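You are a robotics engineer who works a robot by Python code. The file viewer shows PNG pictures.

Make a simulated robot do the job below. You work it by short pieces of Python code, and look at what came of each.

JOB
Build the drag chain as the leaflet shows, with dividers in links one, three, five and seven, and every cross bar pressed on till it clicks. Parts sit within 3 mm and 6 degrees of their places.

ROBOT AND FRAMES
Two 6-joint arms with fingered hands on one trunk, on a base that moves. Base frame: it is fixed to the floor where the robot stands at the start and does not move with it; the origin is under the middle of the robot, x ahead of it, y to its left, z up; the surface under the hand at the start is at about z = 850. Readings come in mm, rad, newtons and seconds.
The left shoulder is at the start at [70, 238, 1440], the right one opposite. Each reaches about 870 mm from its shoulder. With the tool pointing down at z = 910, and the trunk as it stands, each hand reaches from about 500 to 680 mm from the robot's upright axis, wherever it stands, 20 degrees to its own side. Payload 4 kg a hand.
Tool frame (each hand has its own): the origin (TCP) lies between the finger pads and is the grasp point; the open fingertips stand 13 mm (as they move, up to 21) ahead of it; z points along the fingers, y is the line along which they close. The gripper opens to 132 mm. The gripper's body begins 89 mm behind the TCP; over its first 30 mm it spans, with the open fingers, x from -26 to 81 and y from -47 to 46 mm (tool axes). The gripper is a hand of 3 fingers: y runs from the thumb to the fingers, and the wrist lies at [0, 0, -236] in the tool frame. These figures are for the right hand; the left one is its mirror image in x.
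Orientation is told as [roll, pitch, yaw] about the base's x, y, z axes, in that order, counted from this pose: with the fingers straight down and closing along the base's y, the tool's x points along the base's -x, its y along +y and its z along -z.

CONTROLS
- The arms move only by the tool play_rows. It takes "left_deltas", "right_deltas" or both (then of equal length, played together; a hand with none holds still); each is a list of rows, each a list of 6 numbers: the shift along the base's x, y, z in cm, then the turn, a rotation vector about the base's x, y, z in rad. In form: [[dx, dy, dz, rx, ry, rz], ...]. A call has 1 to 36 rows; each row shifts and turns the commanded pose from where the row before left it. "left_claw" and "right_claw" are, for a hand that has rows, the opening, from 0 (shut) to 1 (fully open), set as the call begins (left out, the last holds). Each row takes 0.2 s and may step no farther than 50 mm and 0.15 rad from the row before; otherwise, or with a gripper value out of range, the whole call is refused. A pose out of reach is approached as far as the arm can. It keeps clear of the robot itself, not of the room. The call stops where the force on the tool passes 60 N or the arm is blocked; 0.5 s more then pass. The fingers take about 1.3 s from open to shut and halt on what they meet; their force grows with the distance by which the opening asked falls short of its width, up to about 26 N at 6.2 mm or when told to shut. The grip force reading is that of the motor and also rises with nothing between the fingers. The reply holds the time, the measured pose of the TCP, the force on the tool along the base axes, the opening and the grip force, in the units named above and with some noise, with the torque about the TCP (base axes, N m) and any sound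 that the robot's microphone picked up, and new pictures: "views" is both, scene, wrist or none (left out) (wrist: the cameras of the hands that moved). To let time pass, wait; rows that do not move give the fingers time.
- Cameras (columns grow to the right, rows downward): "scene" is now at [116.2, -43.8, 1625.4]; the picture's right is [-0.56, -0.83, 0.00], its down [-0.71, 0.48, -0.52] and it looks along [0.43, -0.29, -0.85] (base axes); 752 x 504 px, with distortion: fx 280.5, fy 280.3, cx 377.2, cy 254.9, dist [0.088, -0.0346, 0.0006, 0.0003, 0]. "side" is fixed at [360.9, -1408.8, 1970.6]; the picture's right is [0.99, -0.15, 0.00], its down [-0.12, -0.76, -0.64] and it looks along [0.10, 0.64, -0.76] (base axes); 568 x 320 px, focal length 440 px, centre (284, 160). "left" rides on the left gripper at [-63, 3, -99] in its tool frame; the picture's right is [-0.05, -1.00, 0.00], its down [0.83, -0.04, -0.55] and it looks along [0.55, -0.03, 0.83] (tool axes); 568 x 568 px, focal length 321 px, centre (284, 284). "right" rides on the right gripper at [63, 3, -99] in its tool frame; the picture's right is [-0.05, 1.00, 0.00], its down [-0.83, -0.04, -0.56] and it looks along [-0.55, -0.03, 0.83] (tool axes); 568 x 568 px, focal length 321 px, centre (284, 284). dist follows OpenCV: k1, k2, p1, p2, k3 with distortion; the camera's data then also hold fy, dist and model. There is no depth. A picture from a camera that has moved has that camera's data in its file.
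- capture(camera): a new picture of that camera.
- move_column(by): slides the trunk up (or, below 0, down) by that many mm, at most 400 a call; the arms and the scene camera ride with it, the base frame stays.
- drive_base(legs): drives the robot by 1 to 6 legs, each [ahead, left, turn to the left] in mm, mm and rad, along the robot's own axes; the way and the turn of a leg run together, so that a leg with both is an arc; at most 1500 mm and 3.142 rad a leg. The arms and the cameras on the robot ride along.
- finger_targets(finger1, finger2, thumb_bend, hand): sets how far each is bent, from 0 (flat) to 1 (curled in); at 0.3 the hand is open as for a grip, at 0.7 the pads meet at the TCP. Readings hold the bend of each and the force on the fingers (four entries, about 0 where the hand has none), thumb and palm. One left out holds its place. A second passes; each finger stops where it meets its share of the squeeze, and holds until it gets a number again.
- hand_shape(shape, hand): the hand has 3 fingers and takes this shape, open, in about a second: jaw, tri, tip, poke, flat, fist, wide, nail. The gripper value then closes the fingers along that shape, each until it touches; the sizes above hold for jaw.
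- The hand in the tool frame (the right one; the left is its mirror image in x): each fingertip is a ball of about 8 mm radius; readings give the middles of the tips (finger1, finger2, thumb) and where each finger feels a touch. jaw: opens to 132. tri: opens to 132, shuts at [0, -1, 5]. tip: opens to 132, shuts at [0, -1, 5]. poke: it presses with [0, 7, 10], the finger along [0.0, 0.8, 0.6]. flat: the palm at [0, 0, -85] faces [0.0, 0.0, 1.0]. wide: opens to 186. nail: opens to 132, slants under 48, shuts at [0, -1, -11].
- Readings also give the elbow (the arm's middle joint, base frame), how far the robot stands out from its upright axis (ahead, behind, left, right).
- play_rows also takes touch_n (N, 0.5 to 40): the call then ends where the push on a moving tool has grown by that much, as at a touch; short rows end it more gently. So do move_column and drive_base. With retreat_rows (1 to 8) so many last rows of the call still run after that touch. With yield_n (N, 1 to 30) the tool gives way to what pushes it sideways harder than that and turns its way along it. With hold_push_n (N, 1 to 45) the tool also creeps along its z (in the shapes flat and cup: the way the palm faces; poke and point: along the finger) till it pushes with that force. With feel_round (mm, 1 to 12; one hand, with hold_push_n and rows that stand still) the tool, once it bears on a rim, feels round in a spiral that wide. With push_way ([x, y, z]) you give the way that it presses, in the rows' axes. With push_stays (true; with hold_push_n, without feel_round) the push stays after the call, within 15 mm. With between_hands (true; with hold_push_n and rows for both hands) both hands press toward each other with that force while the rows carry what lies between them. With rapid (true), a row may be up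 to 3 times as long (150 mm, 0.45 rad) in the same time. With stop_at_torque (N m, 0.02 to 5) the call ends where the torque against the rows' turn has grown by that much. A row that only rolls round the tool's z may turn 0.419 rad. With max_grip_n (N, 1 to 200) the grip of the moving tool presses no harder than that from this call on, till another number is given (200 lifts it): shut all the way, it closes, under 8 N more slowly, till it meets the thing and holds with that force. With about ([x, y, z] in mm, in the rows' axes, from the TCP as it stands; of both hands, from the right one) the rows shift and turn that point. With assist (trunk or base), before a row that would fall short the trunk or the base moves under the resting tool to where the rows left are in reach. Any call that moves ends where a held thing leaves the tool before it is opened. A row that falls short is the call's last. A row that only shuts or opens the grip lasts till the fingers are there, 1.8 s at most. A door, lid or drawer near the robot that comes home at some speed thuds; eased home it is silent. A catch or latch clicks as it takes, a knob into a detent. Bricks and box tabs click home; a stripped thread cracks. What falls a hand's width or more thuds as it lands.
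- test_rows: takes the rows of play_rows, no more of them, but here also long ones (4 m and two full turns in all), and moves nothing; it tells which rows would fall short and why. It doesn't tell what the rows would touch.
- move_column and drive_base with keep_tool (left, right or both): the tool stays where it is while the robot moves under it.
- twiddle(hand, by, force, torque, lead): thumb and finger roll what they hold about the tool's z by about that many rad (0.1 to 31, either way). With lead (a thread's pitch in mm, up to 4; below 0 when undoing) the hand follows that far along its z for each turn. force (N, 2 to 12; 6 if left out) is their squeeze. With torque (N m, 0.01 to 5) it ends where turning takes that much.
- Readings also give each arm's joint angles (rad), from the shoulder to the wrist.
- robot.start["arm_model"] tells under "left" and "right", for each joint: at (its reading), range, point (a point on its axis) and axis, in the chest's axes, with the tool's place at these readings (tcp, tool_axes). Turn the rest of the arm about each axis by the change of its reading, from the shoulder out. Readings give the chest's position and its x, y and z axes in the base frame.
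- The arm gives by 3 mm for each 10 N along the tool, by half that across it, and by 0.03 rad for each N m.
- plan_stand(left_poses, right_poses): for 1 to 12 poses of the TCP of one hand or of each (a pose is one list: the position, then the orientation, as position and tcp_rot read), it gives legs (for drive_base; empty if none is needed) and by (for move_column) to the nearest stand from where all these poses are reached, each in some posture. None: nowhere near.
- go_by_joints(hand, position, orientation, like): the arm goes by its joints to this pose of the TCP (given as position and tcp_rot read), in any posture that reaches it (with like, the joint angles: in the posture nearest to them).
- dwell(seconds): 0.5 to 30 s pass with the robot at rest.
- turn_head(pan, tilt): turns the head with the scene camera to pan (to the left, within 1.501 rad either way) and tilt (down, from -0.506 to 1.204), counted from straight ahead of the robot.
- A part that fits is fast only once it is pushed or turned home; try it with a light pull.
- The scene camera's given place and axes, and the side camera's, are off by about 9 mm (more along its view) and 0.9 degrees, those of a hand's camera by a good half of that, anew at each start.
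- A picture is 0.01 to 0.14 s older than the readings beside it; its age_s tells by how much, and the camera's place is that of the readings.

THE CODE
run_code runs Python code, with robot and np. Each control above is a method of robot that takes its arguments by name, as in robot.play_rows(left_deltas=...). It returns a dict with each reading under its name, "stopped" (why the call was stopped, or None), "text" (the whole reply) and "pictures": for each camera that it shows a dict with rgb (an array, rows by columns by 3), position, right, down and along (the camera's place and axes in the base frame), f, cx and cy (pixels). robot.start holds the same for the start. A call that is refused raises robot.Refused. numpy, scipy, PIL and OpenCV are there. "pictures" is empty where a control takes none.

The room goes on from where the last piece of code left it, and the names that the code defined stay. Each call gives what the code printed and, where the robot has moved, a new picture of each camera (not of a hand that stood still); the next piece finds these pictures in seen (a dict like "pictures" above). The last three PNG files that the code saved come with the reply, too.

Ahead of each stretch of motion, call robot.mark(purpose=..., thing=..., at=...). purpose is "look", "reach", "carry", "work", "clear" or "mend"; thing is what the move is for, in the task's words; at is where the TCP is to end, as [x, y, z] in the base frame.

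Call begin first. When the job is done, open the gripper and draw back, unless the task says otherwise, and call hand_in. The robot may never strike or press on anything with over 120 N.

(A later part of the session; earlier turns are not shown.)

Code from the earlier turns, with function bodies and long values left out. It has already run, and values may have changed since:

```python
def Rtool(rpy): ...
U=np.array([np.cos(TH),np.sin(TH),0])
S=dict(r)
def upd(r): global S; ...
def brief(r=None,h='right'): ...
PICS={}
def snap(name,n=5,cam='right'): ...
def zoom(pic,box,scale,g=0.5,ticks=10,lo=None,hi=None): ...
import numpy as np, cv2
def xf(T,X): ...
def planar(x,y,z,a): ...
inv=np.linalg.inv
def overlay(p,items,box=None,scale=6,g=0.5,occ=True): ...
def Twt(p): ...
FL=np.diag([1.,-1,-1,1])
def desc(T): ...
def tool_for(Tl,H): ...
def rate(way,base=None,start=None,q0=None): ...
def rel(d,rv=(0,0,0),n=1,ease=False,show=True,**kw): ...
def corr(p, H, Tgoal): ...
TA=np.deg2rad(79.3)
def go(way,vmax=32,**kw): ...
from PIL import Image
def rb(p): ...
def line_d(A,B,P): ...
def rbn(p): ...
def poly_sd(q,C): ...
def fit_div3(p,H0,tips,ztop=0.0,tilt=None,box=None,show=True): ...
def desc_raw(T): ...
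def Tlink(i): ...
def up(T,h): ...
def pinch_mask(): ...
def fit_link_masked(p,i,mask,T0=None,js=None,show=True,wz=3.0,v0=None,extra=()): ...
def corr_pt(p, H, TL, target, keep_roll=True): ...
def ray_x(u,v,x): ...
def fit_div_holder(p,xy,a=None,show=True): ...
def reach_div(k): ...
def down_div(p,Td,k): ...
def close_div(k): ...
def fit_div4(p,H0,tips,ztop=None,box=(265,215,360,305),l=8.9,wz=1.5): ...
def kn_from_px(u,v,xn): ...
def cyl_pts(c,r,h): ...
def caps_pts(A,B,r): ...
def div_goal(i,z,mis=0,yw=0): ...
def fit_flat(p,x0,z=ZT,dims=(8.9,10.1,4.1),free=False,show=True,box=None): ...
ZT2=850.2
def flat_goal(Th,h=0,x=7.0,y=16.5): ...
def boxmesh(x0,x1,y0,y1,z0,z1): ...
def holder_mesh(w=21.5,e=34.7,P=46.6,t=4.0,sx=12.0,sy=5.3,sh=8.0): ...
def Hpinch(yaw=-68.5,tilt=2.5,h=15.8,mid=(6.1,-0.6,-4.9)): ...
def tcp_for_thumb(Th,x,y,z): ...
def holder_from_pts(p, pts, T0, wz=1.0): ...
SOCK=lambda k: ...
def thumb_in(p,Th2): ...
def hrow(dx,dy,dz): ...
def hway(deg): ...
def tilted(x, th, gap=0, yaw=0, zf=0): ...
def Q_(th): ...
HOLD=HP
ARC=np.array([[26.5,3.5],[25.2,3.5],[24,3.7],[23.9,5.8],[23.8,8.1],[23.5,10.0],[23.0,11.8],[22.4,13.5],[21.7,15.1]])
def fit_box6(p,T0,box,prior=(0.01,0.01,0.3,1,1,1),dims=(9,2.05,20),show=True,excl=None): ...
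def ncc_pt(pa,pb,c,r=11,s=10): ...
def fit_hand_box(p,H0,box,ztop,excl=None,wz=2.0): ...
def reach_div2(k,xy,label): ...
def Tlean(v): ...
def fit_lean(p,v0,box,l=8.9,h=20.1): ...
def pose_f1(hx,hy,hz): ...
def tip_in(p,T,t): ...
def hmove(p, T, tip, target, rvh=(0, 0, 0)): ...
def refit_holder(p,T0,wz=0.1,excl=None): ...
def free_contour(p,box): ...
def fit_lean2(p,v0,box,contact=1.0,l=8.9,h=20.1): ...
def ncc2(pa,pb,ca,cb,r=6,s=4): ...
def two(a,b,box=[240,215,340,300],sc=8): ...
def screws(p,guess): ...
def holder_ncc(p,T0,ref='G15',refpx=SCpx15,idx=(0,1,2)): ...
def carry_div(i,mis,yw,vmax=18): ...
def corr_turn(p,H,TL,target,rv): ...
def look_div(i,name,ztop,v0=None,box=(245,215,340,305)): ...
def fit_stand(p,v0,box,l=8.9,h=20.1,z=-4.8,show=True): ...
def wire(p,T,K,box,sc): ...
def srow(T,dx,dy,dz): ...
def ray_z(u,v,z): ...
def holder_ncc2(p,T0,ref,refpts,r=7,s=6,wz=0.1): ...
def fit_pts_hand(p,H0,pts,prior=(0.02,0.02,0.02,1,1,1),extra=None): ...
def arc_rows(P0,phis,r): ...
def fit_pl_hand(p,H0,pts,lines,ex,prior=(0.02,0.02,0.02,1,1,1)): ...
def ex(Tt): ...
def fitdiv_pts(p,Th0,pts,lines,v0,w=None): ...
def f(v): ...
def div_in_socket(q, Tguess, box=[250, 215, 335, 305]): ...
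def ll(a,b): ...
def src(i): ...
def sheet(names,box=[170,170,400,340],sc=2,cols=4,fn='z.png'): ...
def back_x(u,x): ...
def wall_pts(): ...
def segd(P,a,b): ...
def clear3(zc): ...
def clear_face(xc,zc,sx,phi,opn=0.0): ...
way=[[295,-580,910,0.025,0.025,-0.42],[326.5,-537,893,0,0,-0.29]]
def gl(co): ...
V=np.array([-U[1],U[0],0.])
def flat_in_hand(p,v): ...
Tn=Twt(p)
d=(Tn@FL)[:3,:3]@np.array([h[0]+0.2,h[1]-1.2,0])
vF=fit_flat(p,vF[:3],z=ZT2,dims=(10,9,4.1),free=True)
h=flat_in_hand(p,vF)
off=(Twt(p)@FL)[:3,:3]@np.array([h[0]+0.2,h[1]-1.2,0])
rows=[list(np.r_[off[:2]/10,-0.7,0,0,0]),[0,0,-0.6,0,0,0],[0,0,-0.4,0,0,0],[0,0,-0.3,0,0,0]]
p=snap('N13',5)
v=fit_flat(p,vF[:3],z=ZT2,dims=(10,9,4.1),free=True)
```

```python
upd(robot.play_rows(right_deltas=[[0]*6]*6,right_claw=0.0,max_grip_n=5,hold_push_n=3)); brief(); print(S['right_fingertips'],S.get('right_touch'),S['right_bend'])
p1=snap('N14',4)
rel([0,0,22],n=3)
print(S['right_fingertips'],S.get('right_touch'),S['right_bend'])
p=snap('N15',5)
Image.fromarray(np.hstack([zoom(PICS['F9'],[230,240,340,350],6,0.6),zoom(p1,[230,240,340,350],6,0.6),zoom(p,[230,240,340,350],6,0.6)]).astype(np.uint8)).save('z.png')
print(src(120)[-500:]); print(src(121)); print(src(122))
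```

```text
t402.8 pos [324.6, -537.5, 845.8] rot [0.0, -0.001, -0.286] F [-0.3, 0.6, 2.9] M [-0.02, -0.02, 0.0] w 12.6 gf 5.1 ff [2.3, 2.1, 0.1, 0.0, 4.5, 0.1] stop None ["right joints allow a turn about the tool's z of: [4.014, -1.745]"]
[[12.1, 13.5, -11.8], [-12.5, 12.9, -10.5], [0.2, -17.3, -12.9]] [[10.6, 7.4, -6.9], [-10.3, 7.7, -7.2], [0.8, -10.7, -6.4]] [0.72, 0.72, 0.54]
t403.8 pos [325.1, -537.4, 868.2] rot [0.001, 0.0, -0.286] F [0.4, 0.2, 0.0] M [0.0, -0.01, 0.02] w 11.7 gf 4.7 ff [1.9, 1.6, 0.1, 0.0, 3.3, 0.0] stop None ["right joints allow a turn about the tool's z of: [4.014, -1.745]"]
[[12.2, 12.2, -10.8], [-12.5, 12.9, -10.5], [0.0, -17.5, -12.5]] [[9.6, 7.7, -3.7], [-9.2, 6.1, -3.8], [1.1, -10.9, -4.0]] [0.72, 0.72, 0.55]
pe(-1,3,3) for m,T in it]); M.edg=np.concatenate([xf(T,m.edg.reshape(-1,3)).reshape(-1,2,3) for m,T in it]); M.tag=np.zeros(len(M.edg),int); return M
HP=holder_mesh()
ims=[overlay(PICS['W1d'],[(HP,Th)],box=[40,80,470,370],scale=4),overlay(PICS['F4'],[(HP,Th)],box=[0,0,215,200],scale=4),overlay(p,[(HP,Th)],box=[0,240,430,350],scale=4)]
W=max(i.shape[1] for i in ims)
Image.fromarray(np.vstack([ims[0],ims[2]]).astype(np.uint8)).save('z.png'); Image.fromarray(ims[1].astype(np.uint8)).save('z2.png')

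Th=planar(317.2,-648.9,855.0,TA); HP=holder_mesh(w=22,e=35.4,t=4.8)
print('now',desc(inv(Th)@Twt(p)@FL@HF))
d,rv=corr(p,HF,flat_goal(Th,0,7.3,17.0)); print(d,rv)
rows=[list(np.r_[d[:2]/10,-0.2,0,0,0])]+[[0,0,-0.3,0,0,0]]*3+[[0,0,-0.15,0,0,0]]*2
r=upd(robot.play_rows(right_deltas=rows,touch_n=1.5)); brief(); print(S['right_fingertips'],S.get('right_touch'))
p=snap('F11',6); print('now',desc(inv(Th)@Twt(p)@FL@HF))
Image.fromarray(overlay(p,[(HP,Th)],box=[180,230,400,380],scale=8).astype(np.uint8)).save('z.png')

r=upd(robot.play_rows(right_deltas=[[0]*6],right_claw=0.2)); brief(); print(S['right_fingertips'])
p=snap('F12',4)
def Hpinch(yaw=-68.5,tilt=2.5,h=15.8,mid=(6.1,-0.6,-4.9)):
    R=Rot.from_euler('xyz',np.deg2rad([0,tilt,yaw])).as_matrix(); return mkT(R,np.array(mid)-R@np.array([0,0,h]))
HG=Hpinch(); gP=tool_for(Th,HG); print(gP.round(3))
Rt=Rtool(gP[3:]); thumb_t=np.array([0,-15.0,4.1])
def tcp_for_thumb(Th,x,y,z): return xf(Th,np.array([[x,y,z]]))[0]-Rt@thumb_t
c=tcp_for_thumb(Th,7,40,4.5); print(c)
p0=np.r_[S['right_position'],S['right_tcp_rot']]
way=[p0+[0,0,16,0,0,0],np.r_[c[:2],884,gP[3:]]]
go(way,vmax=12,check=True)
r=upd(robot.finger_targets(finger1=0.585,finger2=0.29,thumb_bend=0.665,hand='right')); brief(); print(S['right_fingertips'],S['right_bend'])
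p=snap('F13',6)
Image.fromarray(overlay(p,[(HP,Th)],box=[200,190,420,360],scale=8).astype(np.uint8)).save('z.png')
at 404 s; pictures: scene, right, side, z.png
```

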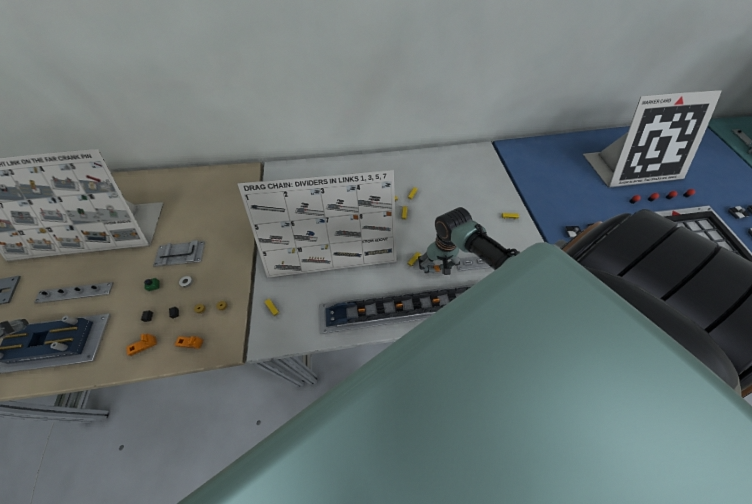

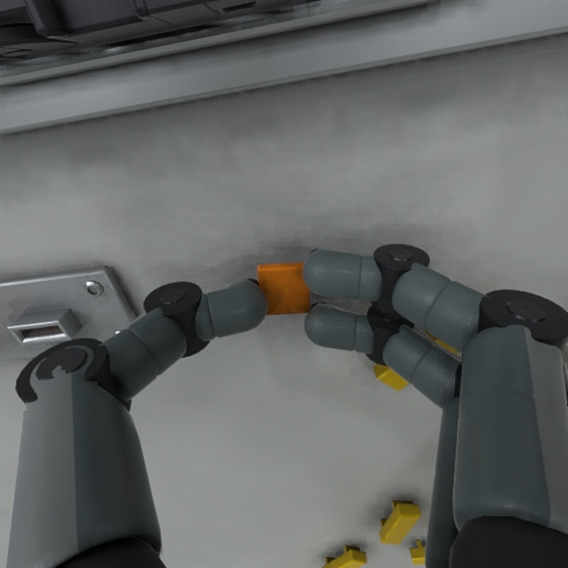

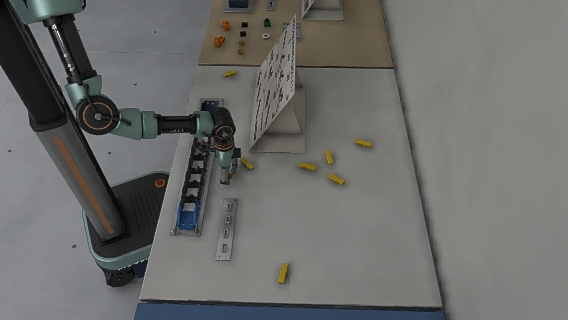

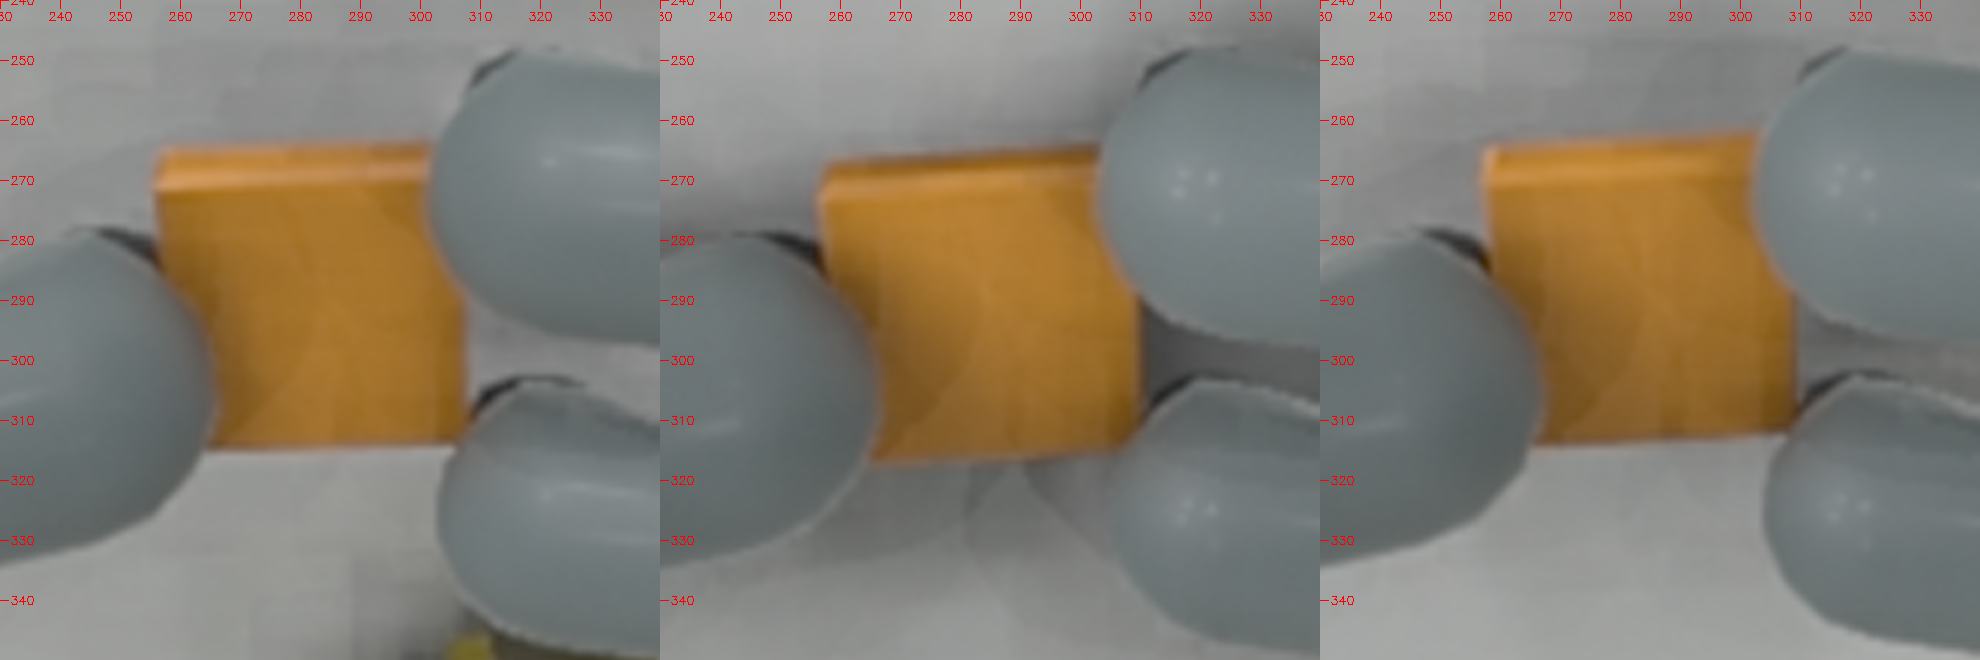

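```python
HF=planar(0.3,1.7,2.2,0)
Th=planar(317.2,-648.9,855.0,TA)
g=tool_for(flat_goal(Th,0,7.0,17.0),HF); print(g.round(3))
robot.mark(purpose='mend',thing='fallen divider for link seven',at=list(map(float,g[:3])))
p0=np.r_[S['right_position'],S['right_tcp_rot']]
way=[np.r_[(p0[:2]+g[:2])/2,870,0,0,(p0[5]+g[5])/2],g+[0,0,12,0,0,0]]
print(rate(way))
go(way,vmax=13,n=11,check=True)
print(S['right_fingertips'],S.get('right_touch'))
p=snap('N16',6)
Image.fromarray(np.hstack([overlay(PICS['F10'],[(HOLD,planar(317.2,-648.9,855.0,TA))],box=[180,230,400,370],scale=4.5),overlay(p,[(HOLD,Th)],box=[180,230,400,370],scale=4.5)]).astype(np.uint8)).save('z.png')
```

```text
[ 302.41 -637.25  852.8     0.      0.     -0.19]
{'n': 3, 'err': 0.0, 'q1': -0.22, 'q2': (0.57, 0.76), 'q4': (1.23, 1.37), 'q6': -1.27, 'q7': (-1.37, -1.12), 'arm': 162, 'hand': 46}
t406.2 pos [302.6, -638.8, 865.2] rot [0.0, 0.004, -0.191] F [0.1, 0.1, -0.2] M [0.0, -0.02, 0.01] w 11.1 gf 5.0 ff [1.8, 2.1, 0.0, 0.0, 3.8, 0.0] stop None ["right joints allow a turn about the tool's z of: [4.363, -1.571]"]
[[12.2, 12.2, -10.8], [-11.6, 11.4, -10.7], [0.0, -17.5, -12.5]] [[8.6, 6.6, -4.3], [-8.3, 6.7, -3.9], [0.0, -10.8, -4.0]]
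at 406 s; pictures: scene, right, side, z.png
```

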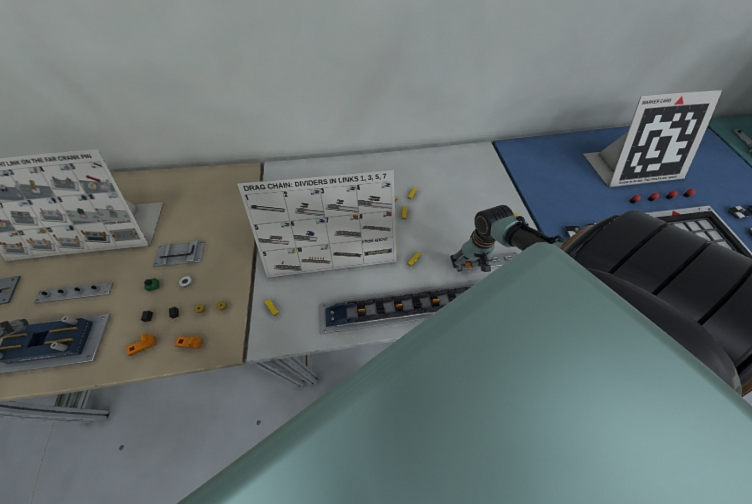

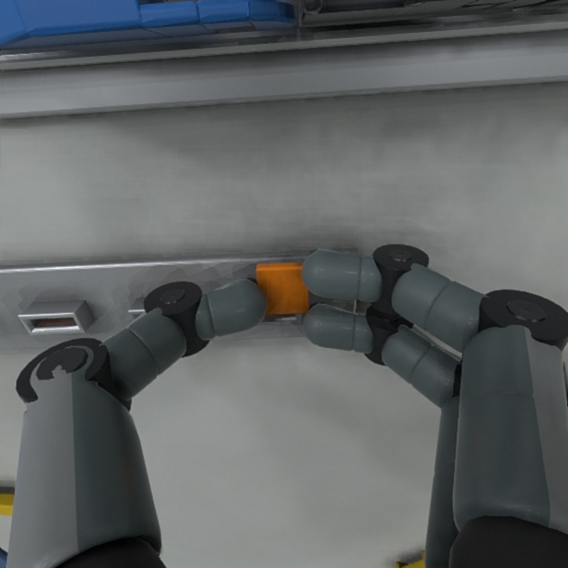

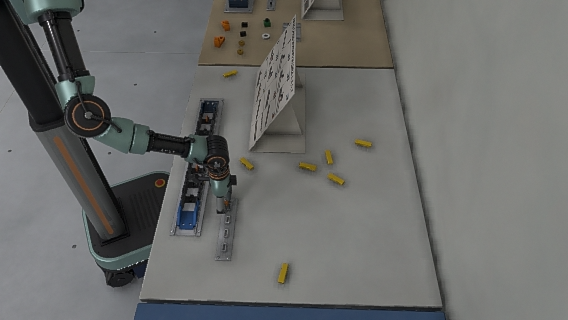

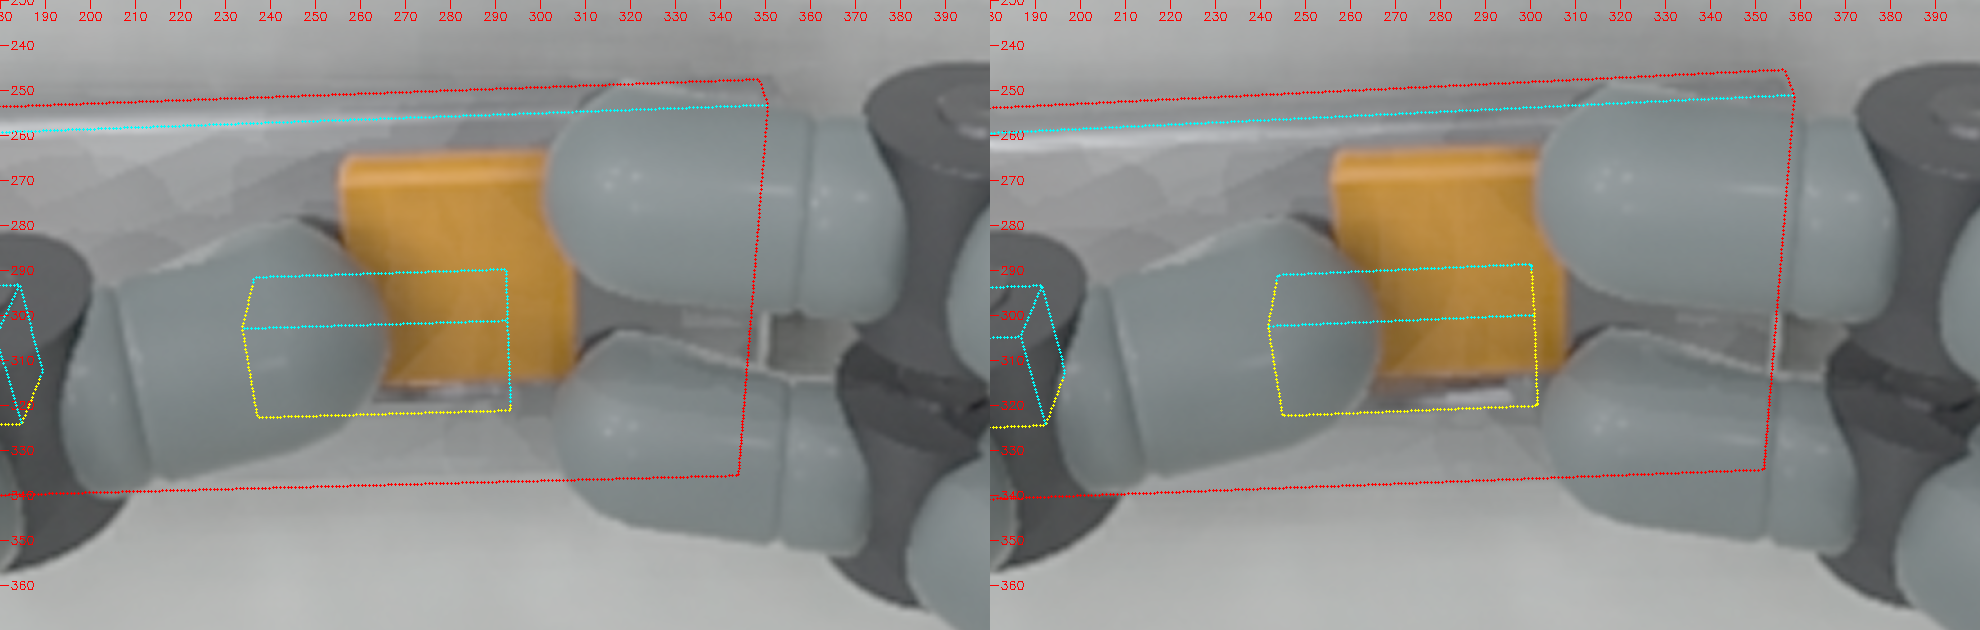

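```python
Tq=Th@planar(0.2,-0.9,0,0)
print('now',desc(inv(Tq)@Twt(p)@FL@HF))
d,rv=corr(p,HF,flat_goal(Tq,0,7.3,17.0)); print(d,rv)
rows=[list(np.r_[d[:2]/10,-0.2,0,0,0])]+[[0,0,-0.3,0,0,0]]*3+[[0,0,-0.15,0,0,0]]*2
upd(robot.play_rows(right_deltas=rows,touch_n=1.5)); brief(); print(S['right_fingertips'],S.get('right_touch'))
p=snap('N17',6); print('now',desc(inv(Th)@Twt(p)@FL@HF))
Image.fromarray(np.hstack([zoom(PICS['F11'],[180,230,400,370],4.5),zoom(p,[180,230,400,370],4.5)]).astype(np.uint8)).save('z.png')
```

```text
now [ 5.65 16.84 12.84 -0.03 -0.15 89.71]
[  0.14   1.65 -12.84] [-0.   -0.    0.01]
t407.8 pos [302.4, -635.6, 852.7] rot [0.0, 0.004, -0.192] F [-1.4, 0.6, 0.3] M [0.02, 0.0, -0.01] w 11.0 gf 5.3 ff [2.0, 2.3, 0.1, 0.1, 4.3, 0.0] stop stopped in row 6 (right hand): the force on the tool changed by as much as was asked; the commanded pose now lies on the row's line, as far along as the tool got ["right joints allow a turn about the tool's z of: [4.363, -1.571]", "stopped in row 6 (right hand): the force on the tool changed by as much as was asked; the commanded pose now lies on the row's line, as far along as the tool got"]
[[12.2, 12.2, -10.8], [-11.6, 11.4, -10.7], [0.0, -17.5, -12.5]] [[7.8, 6.9, -4.6], [-8.6, 7.4, -3.7], [0.4, -10.9, -4.5]]
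now [ 7.3  15.64  1.2   0.03 -0.09 89.7 ]
at 408 s; pictures: scene, right, side, z.png
```

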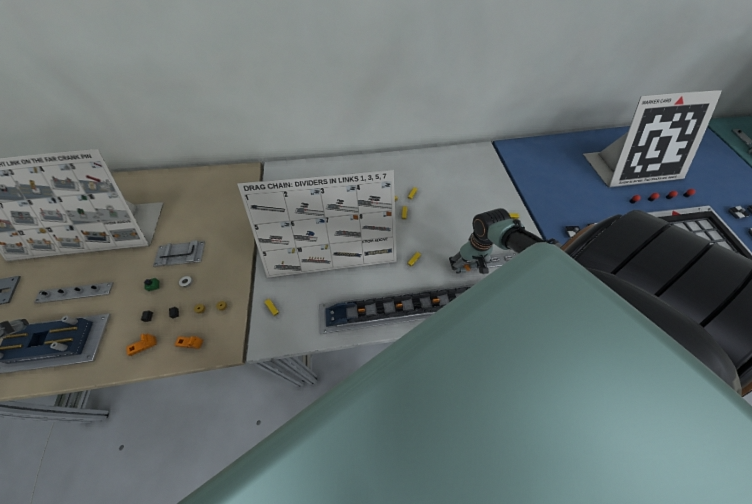

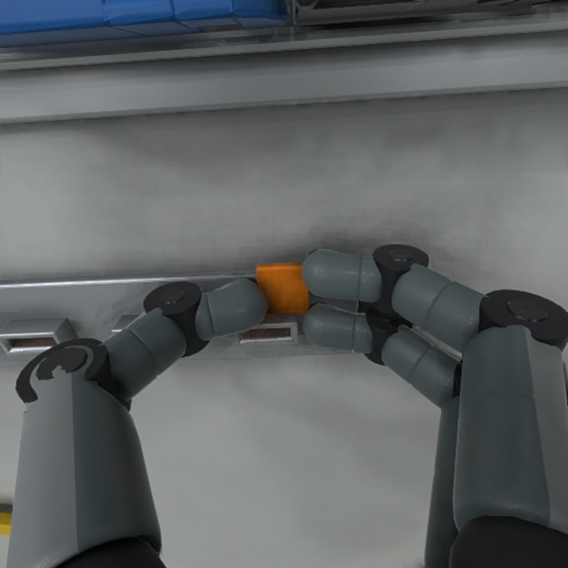

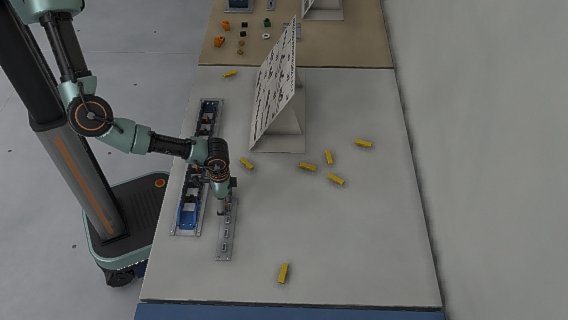

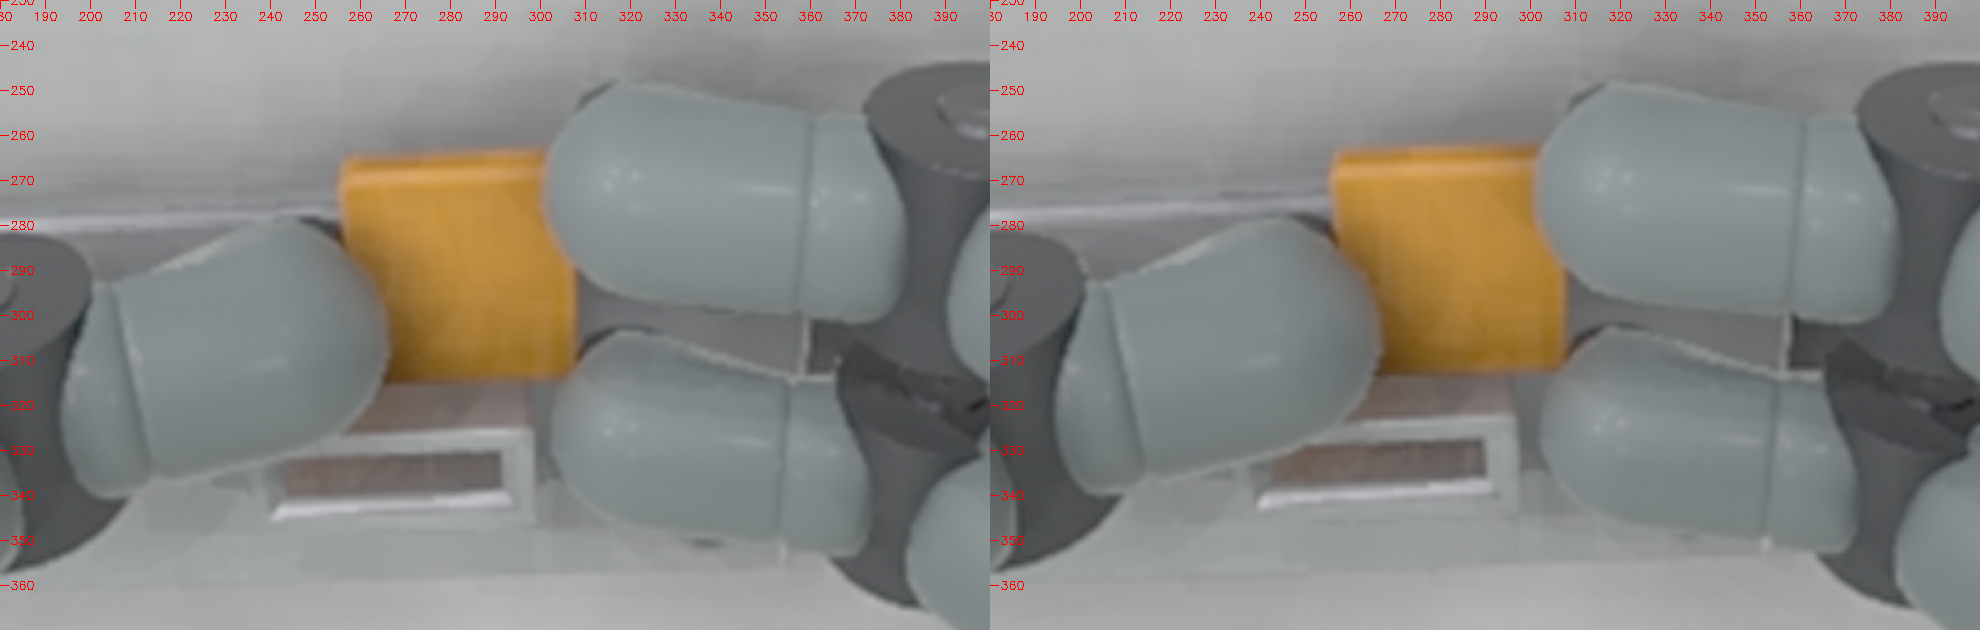

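```python
upd(robot.play_rows(right_deltas=[[0]*6,[0,0,0.7,0,0,0],[0,0,1.2,0,0,0]],right_claw=0.2)); brief(); print(S['right_fingertips'])
yw=TA-np.pi; Rt=Rtool([0,0,yw])
c=xf(Th,np.array([[7.2,38,13]]))[0]-Rt@np.array([0,-48.5,4.5]); print(c,yw)
p0=np.r_[S['right_position'],S['right_tcp_rot']]
way=[np.r_[p0[:2]*0.7+c[:2]*0.3,888,0,0,p0[5]*0.75+yw*0.25],np.r_[p0[:2]*0.25+c[:2]*0.75,890,0,0,p0[5]*0.3+yw*0.7],np.r_[c[:2],884,0,0,yw]]
print(rate(way))
go(way,claw=0.6,check=True)
print(S['right_fingertips'],S['right_bend'],S['right_shape'])
p=snap('N18',5)
Image.fromarray(np.hstack([zoom(PICS['F22'],[110,170,310,350],5),zoom(p,[110,170,310,350],5)]).astype(np.uint8)).save('z.png')
```

```text
t409.7 pos [302.6, -636.0, 873.4] rot [-0.002, 0.004, -0.191] F [0.0, 0.0, -0.2] M [0.01, 0.0, 0.01] w 26.2 gf 0.1 ff [0.0, 0.0, 0.0, 0.1, 0.0, 0.0] stop None ["right joints allow a turn about the tool's z of: [4.189, -1.571]"]
[[11.8, 21.2, -11.1], [-12.1, 20.9, -10.8], [0.4, -22.3, -11.8]]
[ 328.85 -643.77  872.5 ] -1.7575465567582897
{'n': 13, 'err': 0.1, 'q1': -0.25, 'q2': (0.78, 0.82), 'q4': (1.2, 1.3), 'q6': -1.17, 'q7': (-1.34, 0.18), 'arm': 227, 'hand': 136}
t412.8 pos [330.5, -644.5, 883.5] rot [0.006, -0.004, -1.757] F [0.3, 0.7, 1.3] M [0.0, 0.02, -0.05] w 79.7 gf 0.0 ff [0.0, 0.0, 0.0, 0.0, 0.0, 0.0] stop None ["right joints allow a turn about the tool's z of: [2.793, -3.142]"]
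[[11.8, 48.2, 4.5], [-12.6, 46.9, 5.3], [0.3, -49.1, 4.6]] [0.46, 0.46, 0.46] nail
at 413 s; pictures: scene, right, side, z.png
```

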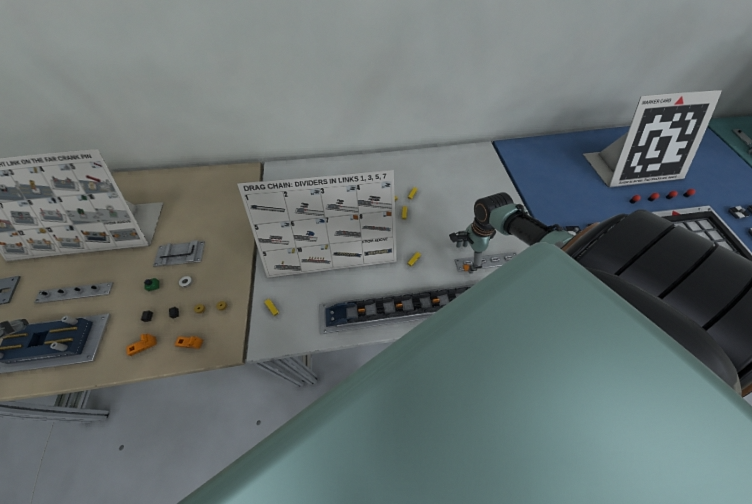

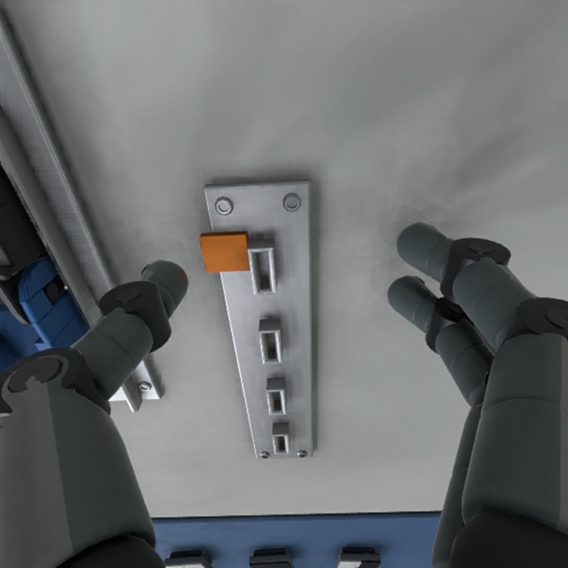

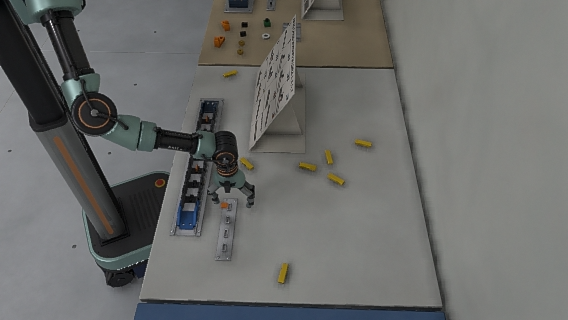

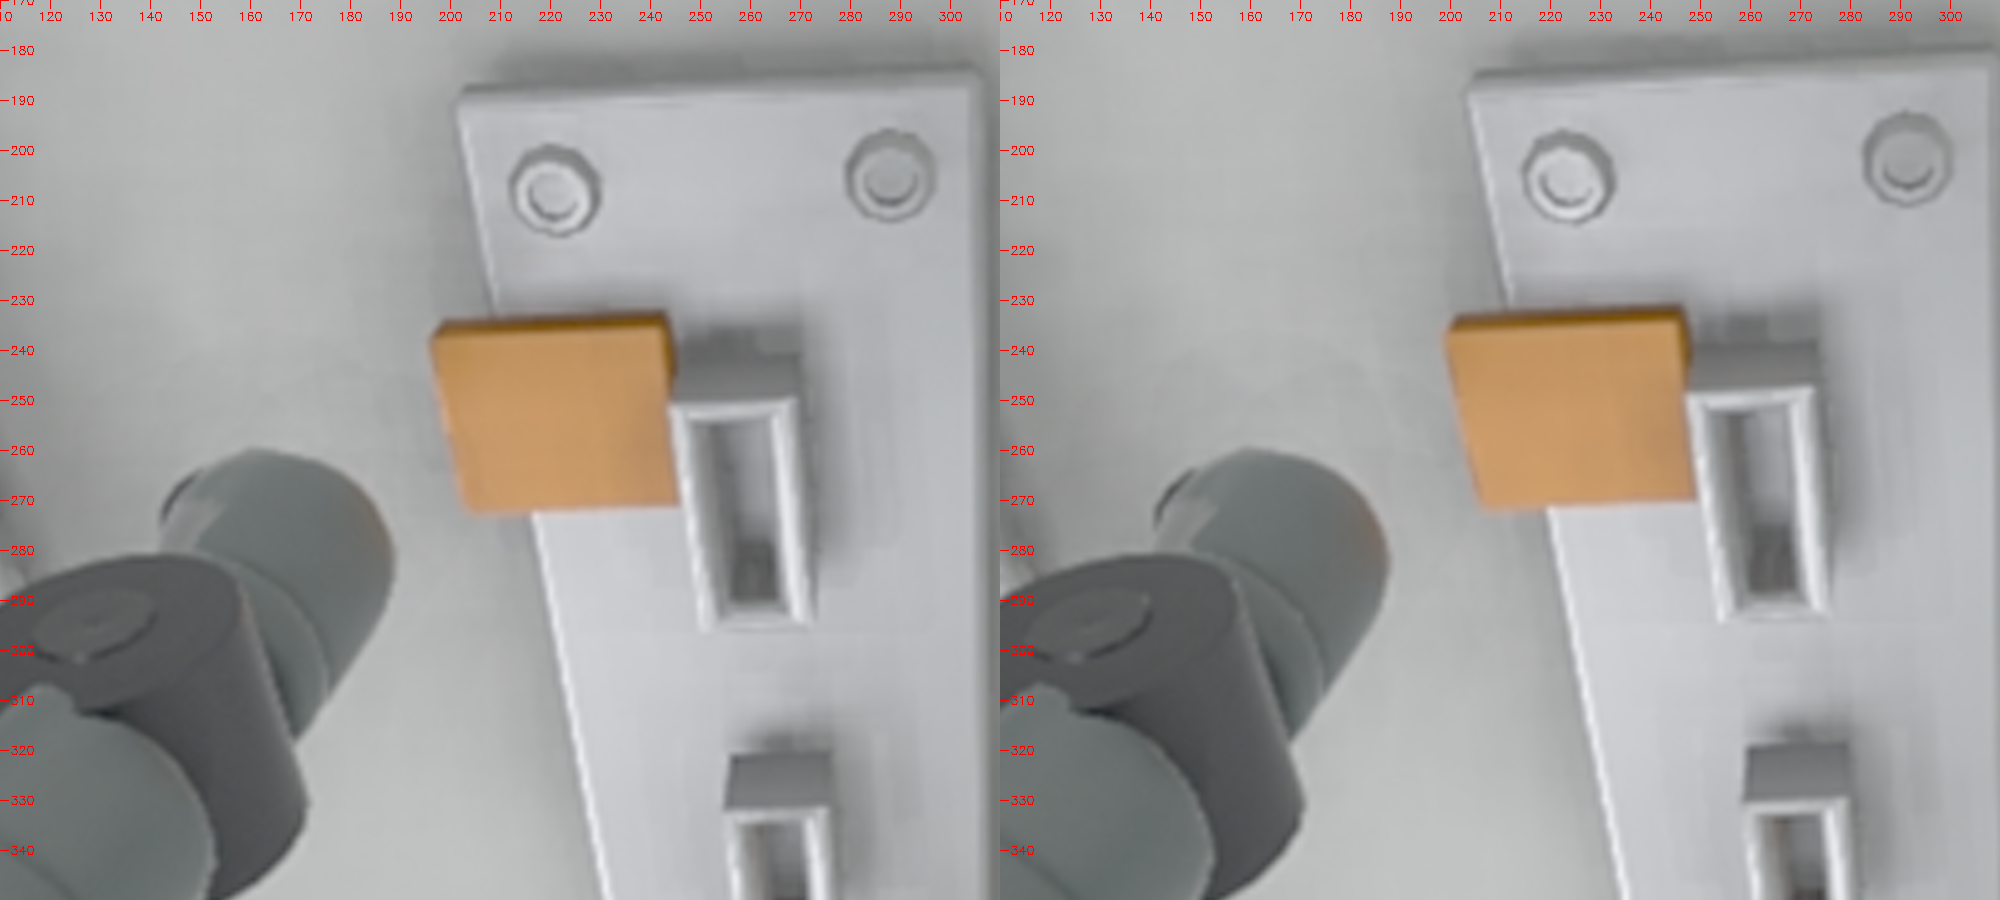

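```python
v=fit_flat(p,[303,-639,TA+np.pi/2],z=855.5,dims=(10,9,4.1))
thumb_t=np.array([0,-48.7,4.0]); Tp=planar(v[0],v[1],855.5,TA)
c=xf(inv(Tp)@Twt(p),thumb_t[None])[0]; print(c)
d=Tp[:3,:3]@(np.array([-0.6,10+8.6+1.5,8.5])-c); print(d)
ax=Th[:3,:3]@np.array([-0.02,0,0])
rows=[list(np.r_[d[:2]/10,d[2]/20,ax]),[0,0,d[2]/20,0,0,0]]+[[0,0,-0.15,0,0,0]]*4
upd(robot.play_rows(right_deltas=rows,touch_n=2.0)); brief(); print(S['right_fingertips'],S.get('right_touch'))
p=snap('N19',4)
Image.fromarray(np.hstack([zoom(PICS['F23'],[130,220,280,340],6.5),zoom(p,[130,220,280,340],6.5)]).astype(np.uint8)).save('z.png')
sheet(['F23','F24','F25','F26','F27','F28','F29'],box=[130,210,280,330],sc=3.2,fn='y.png')
```

```text
flat [ 302.47 -639.23    2.94    9.94    8.52    4.1 ] deg 168.5 0.24
[-0.27 20.54 23.42]
[  0.37  -0.41 -14.92]
t414.8 pos [331.2, -644.1, 864.7] rot [0.018, -0.008, -1.755] F [0.0, -0.5, 1.1] M [0.03, 0.08, -0.04] w 80.1 gf 0.1 ff [0.0, 0.0, 0.0, 0.1, 1.0, 0.0] stop stopped in row 6 (right hand): the force on the tool changed by as much as was asked; the commanded pose now lies on the row's line, as far along as the tool got ["right joints allow a turn about the tool's z of: [2.793, -3.142]", "stopped in row 6 (right hand): the force on the tool changed by as much as was asked; the commanded pose now lies on the row's line, as far along as the tool got"]
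[[11.8, 48.2, 4.5], [-12.6, 46.9, 5.3], [0.3, -49.1, 4.6]] [None, None, [3.9, -55.2, 13.5]]
at 415 s; pictures: scene, right, side, z.png, y.png
```

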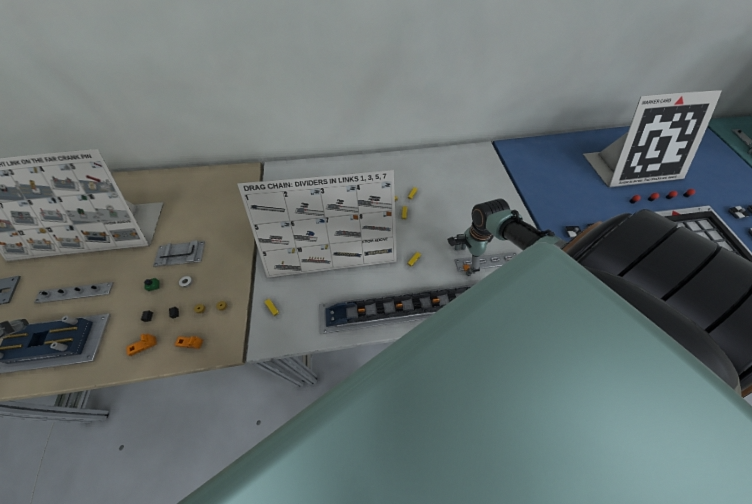

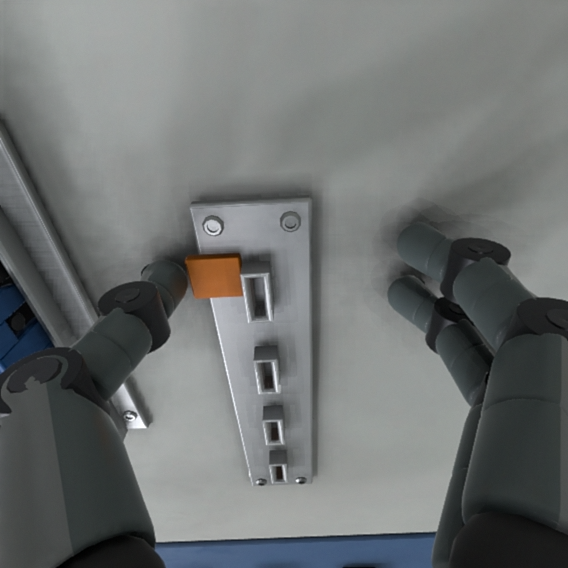

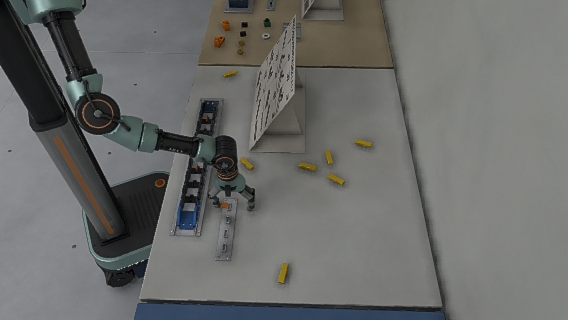

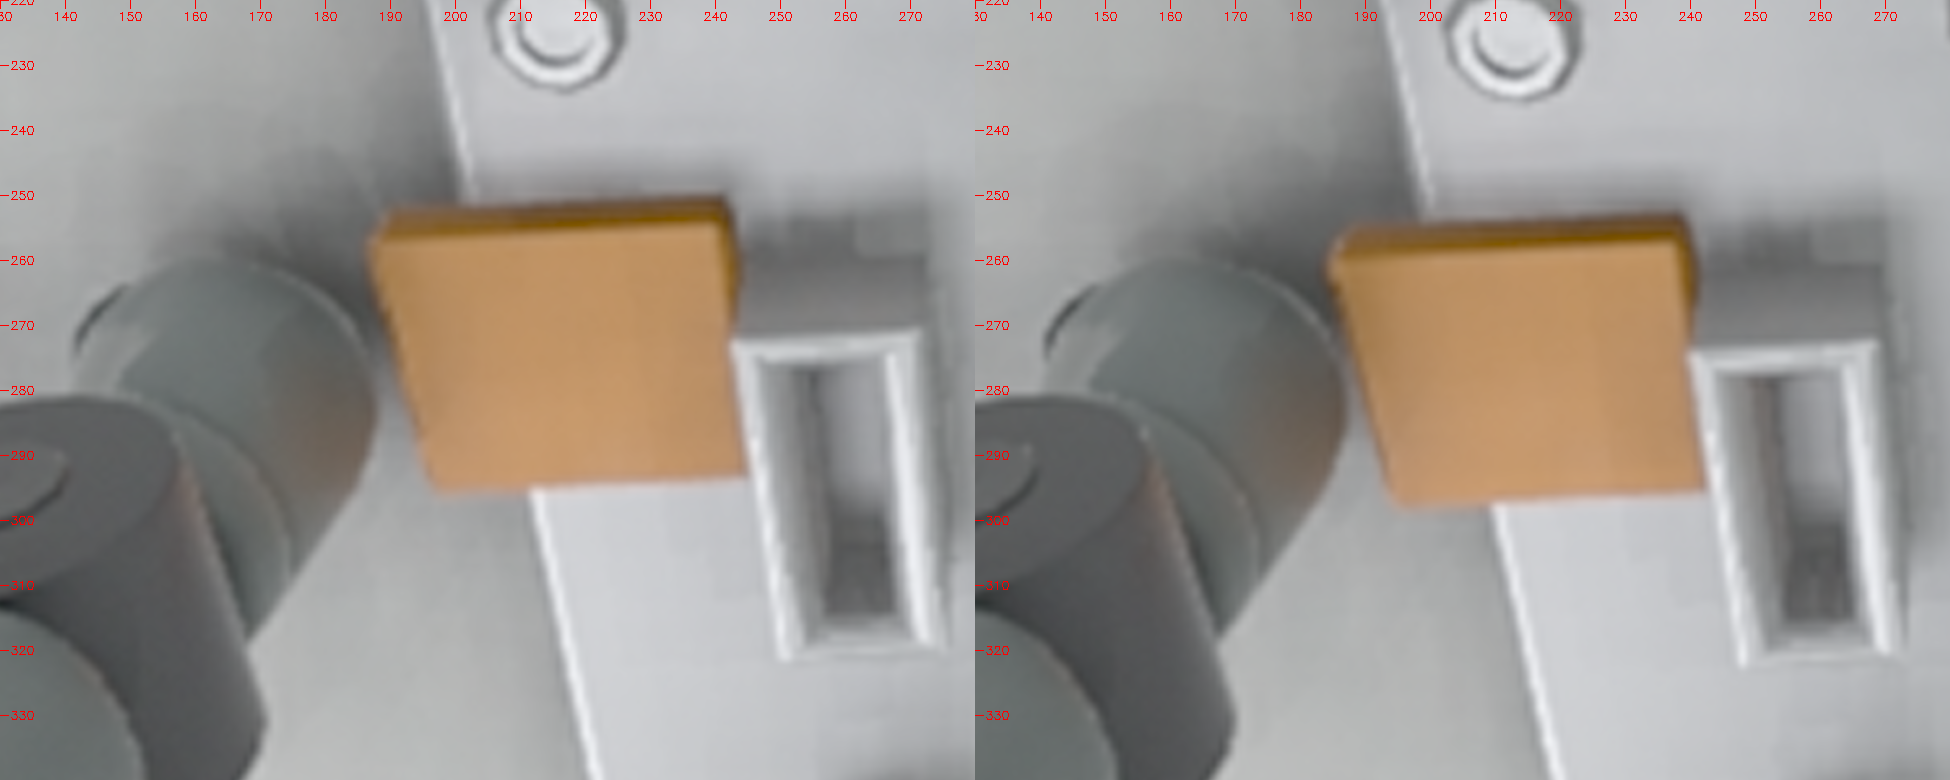

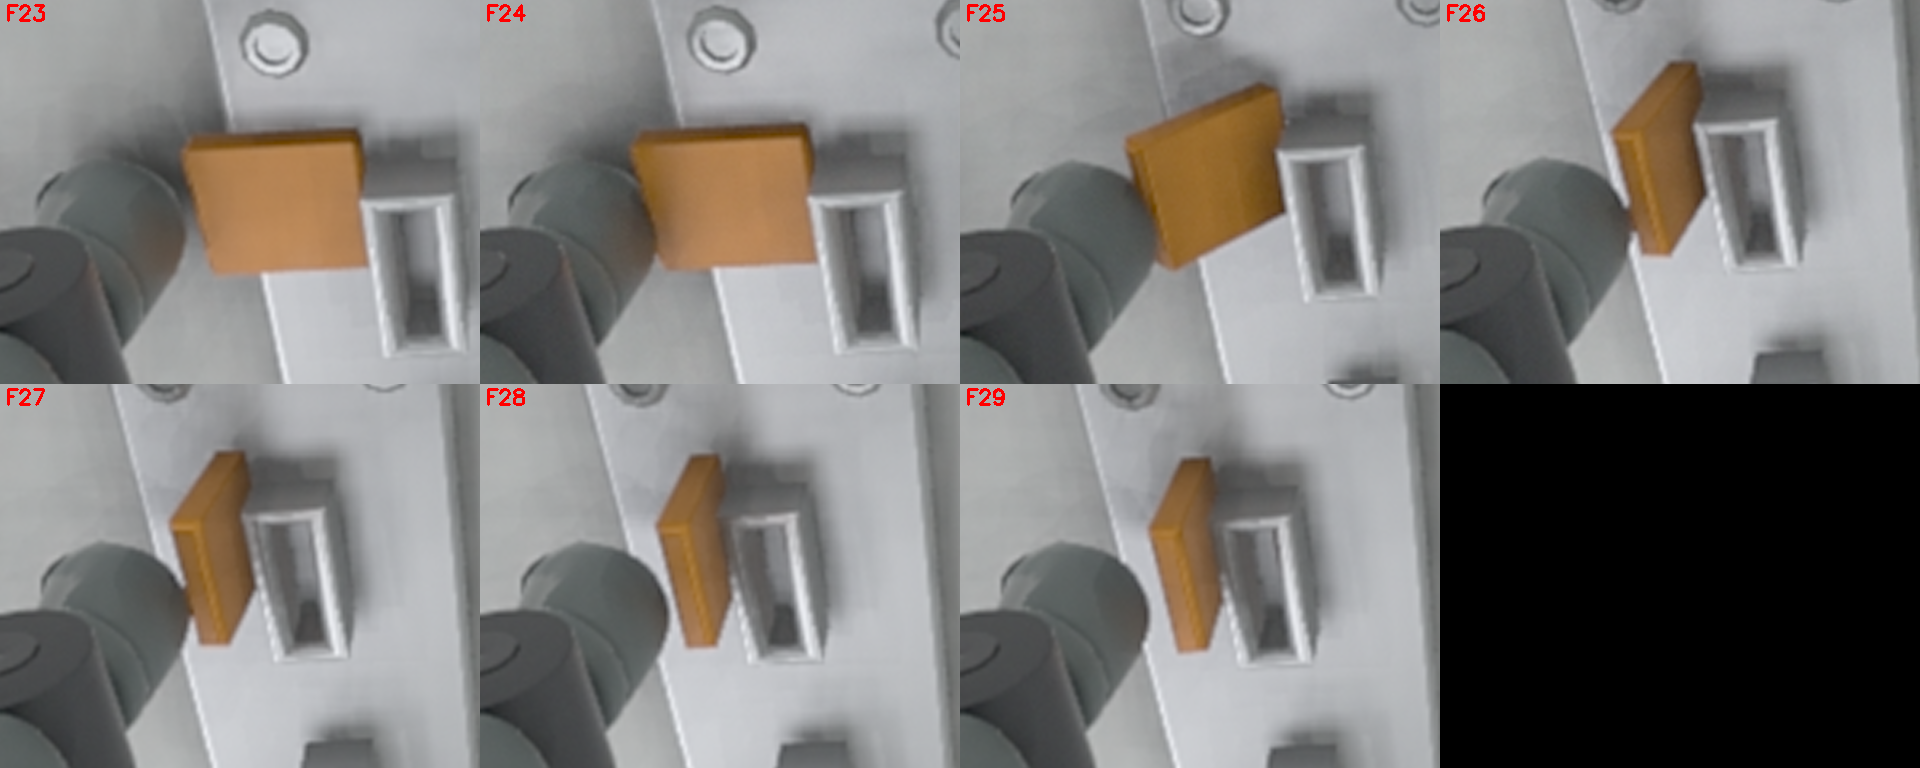

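```python
rows=[hrow(0,-1.0,0.5),hrow(0,-0.9,0),hrow(0,-0.9,0)]+[hrow(0,a,b) for a,b in np.diff(ARC,axis=0)]
P1=np.array(S['right_position'])
upd(robot.play_rows(right_deltas=rows)); brief(); print(S['right_fingertips'],S.get('right_touch'))
print(Th[:3,:3].T@(np.array(S['right_position'])-P1))
p=snap('N20',2)
Image.fromarray(np.hstack([zoom(PICS['F25'],[130,210,280,330],6.5),zoom(p,[130,210,280,330],6.5)]).astype(np.uint8)).save('z.png')
```

```text
t417.5 pos [336.2, -644.8, 877.7] rot [0.016, -0.006, -1.757] F [-1.6, 1.0, 2.0] M [0.04, 0.1, 0.01] w 80.0 gf 0.0 ff [0.0, 0.0, 0.0, 0.1, 3.3, 0.0] stop None ["right joints allow a turn about the tool's z of: [2.793, -3.142]"]
[[11.8, 48.2, 4.5], [-12.6, 46.9, 5.3], [0.3, -49.1, 4.6]] [None, None, [0.2, -42.3, 8.3]]
[ 0.24 -5.04 13.  ]
at 418 s; pictures: scene, right, side, z.png
```

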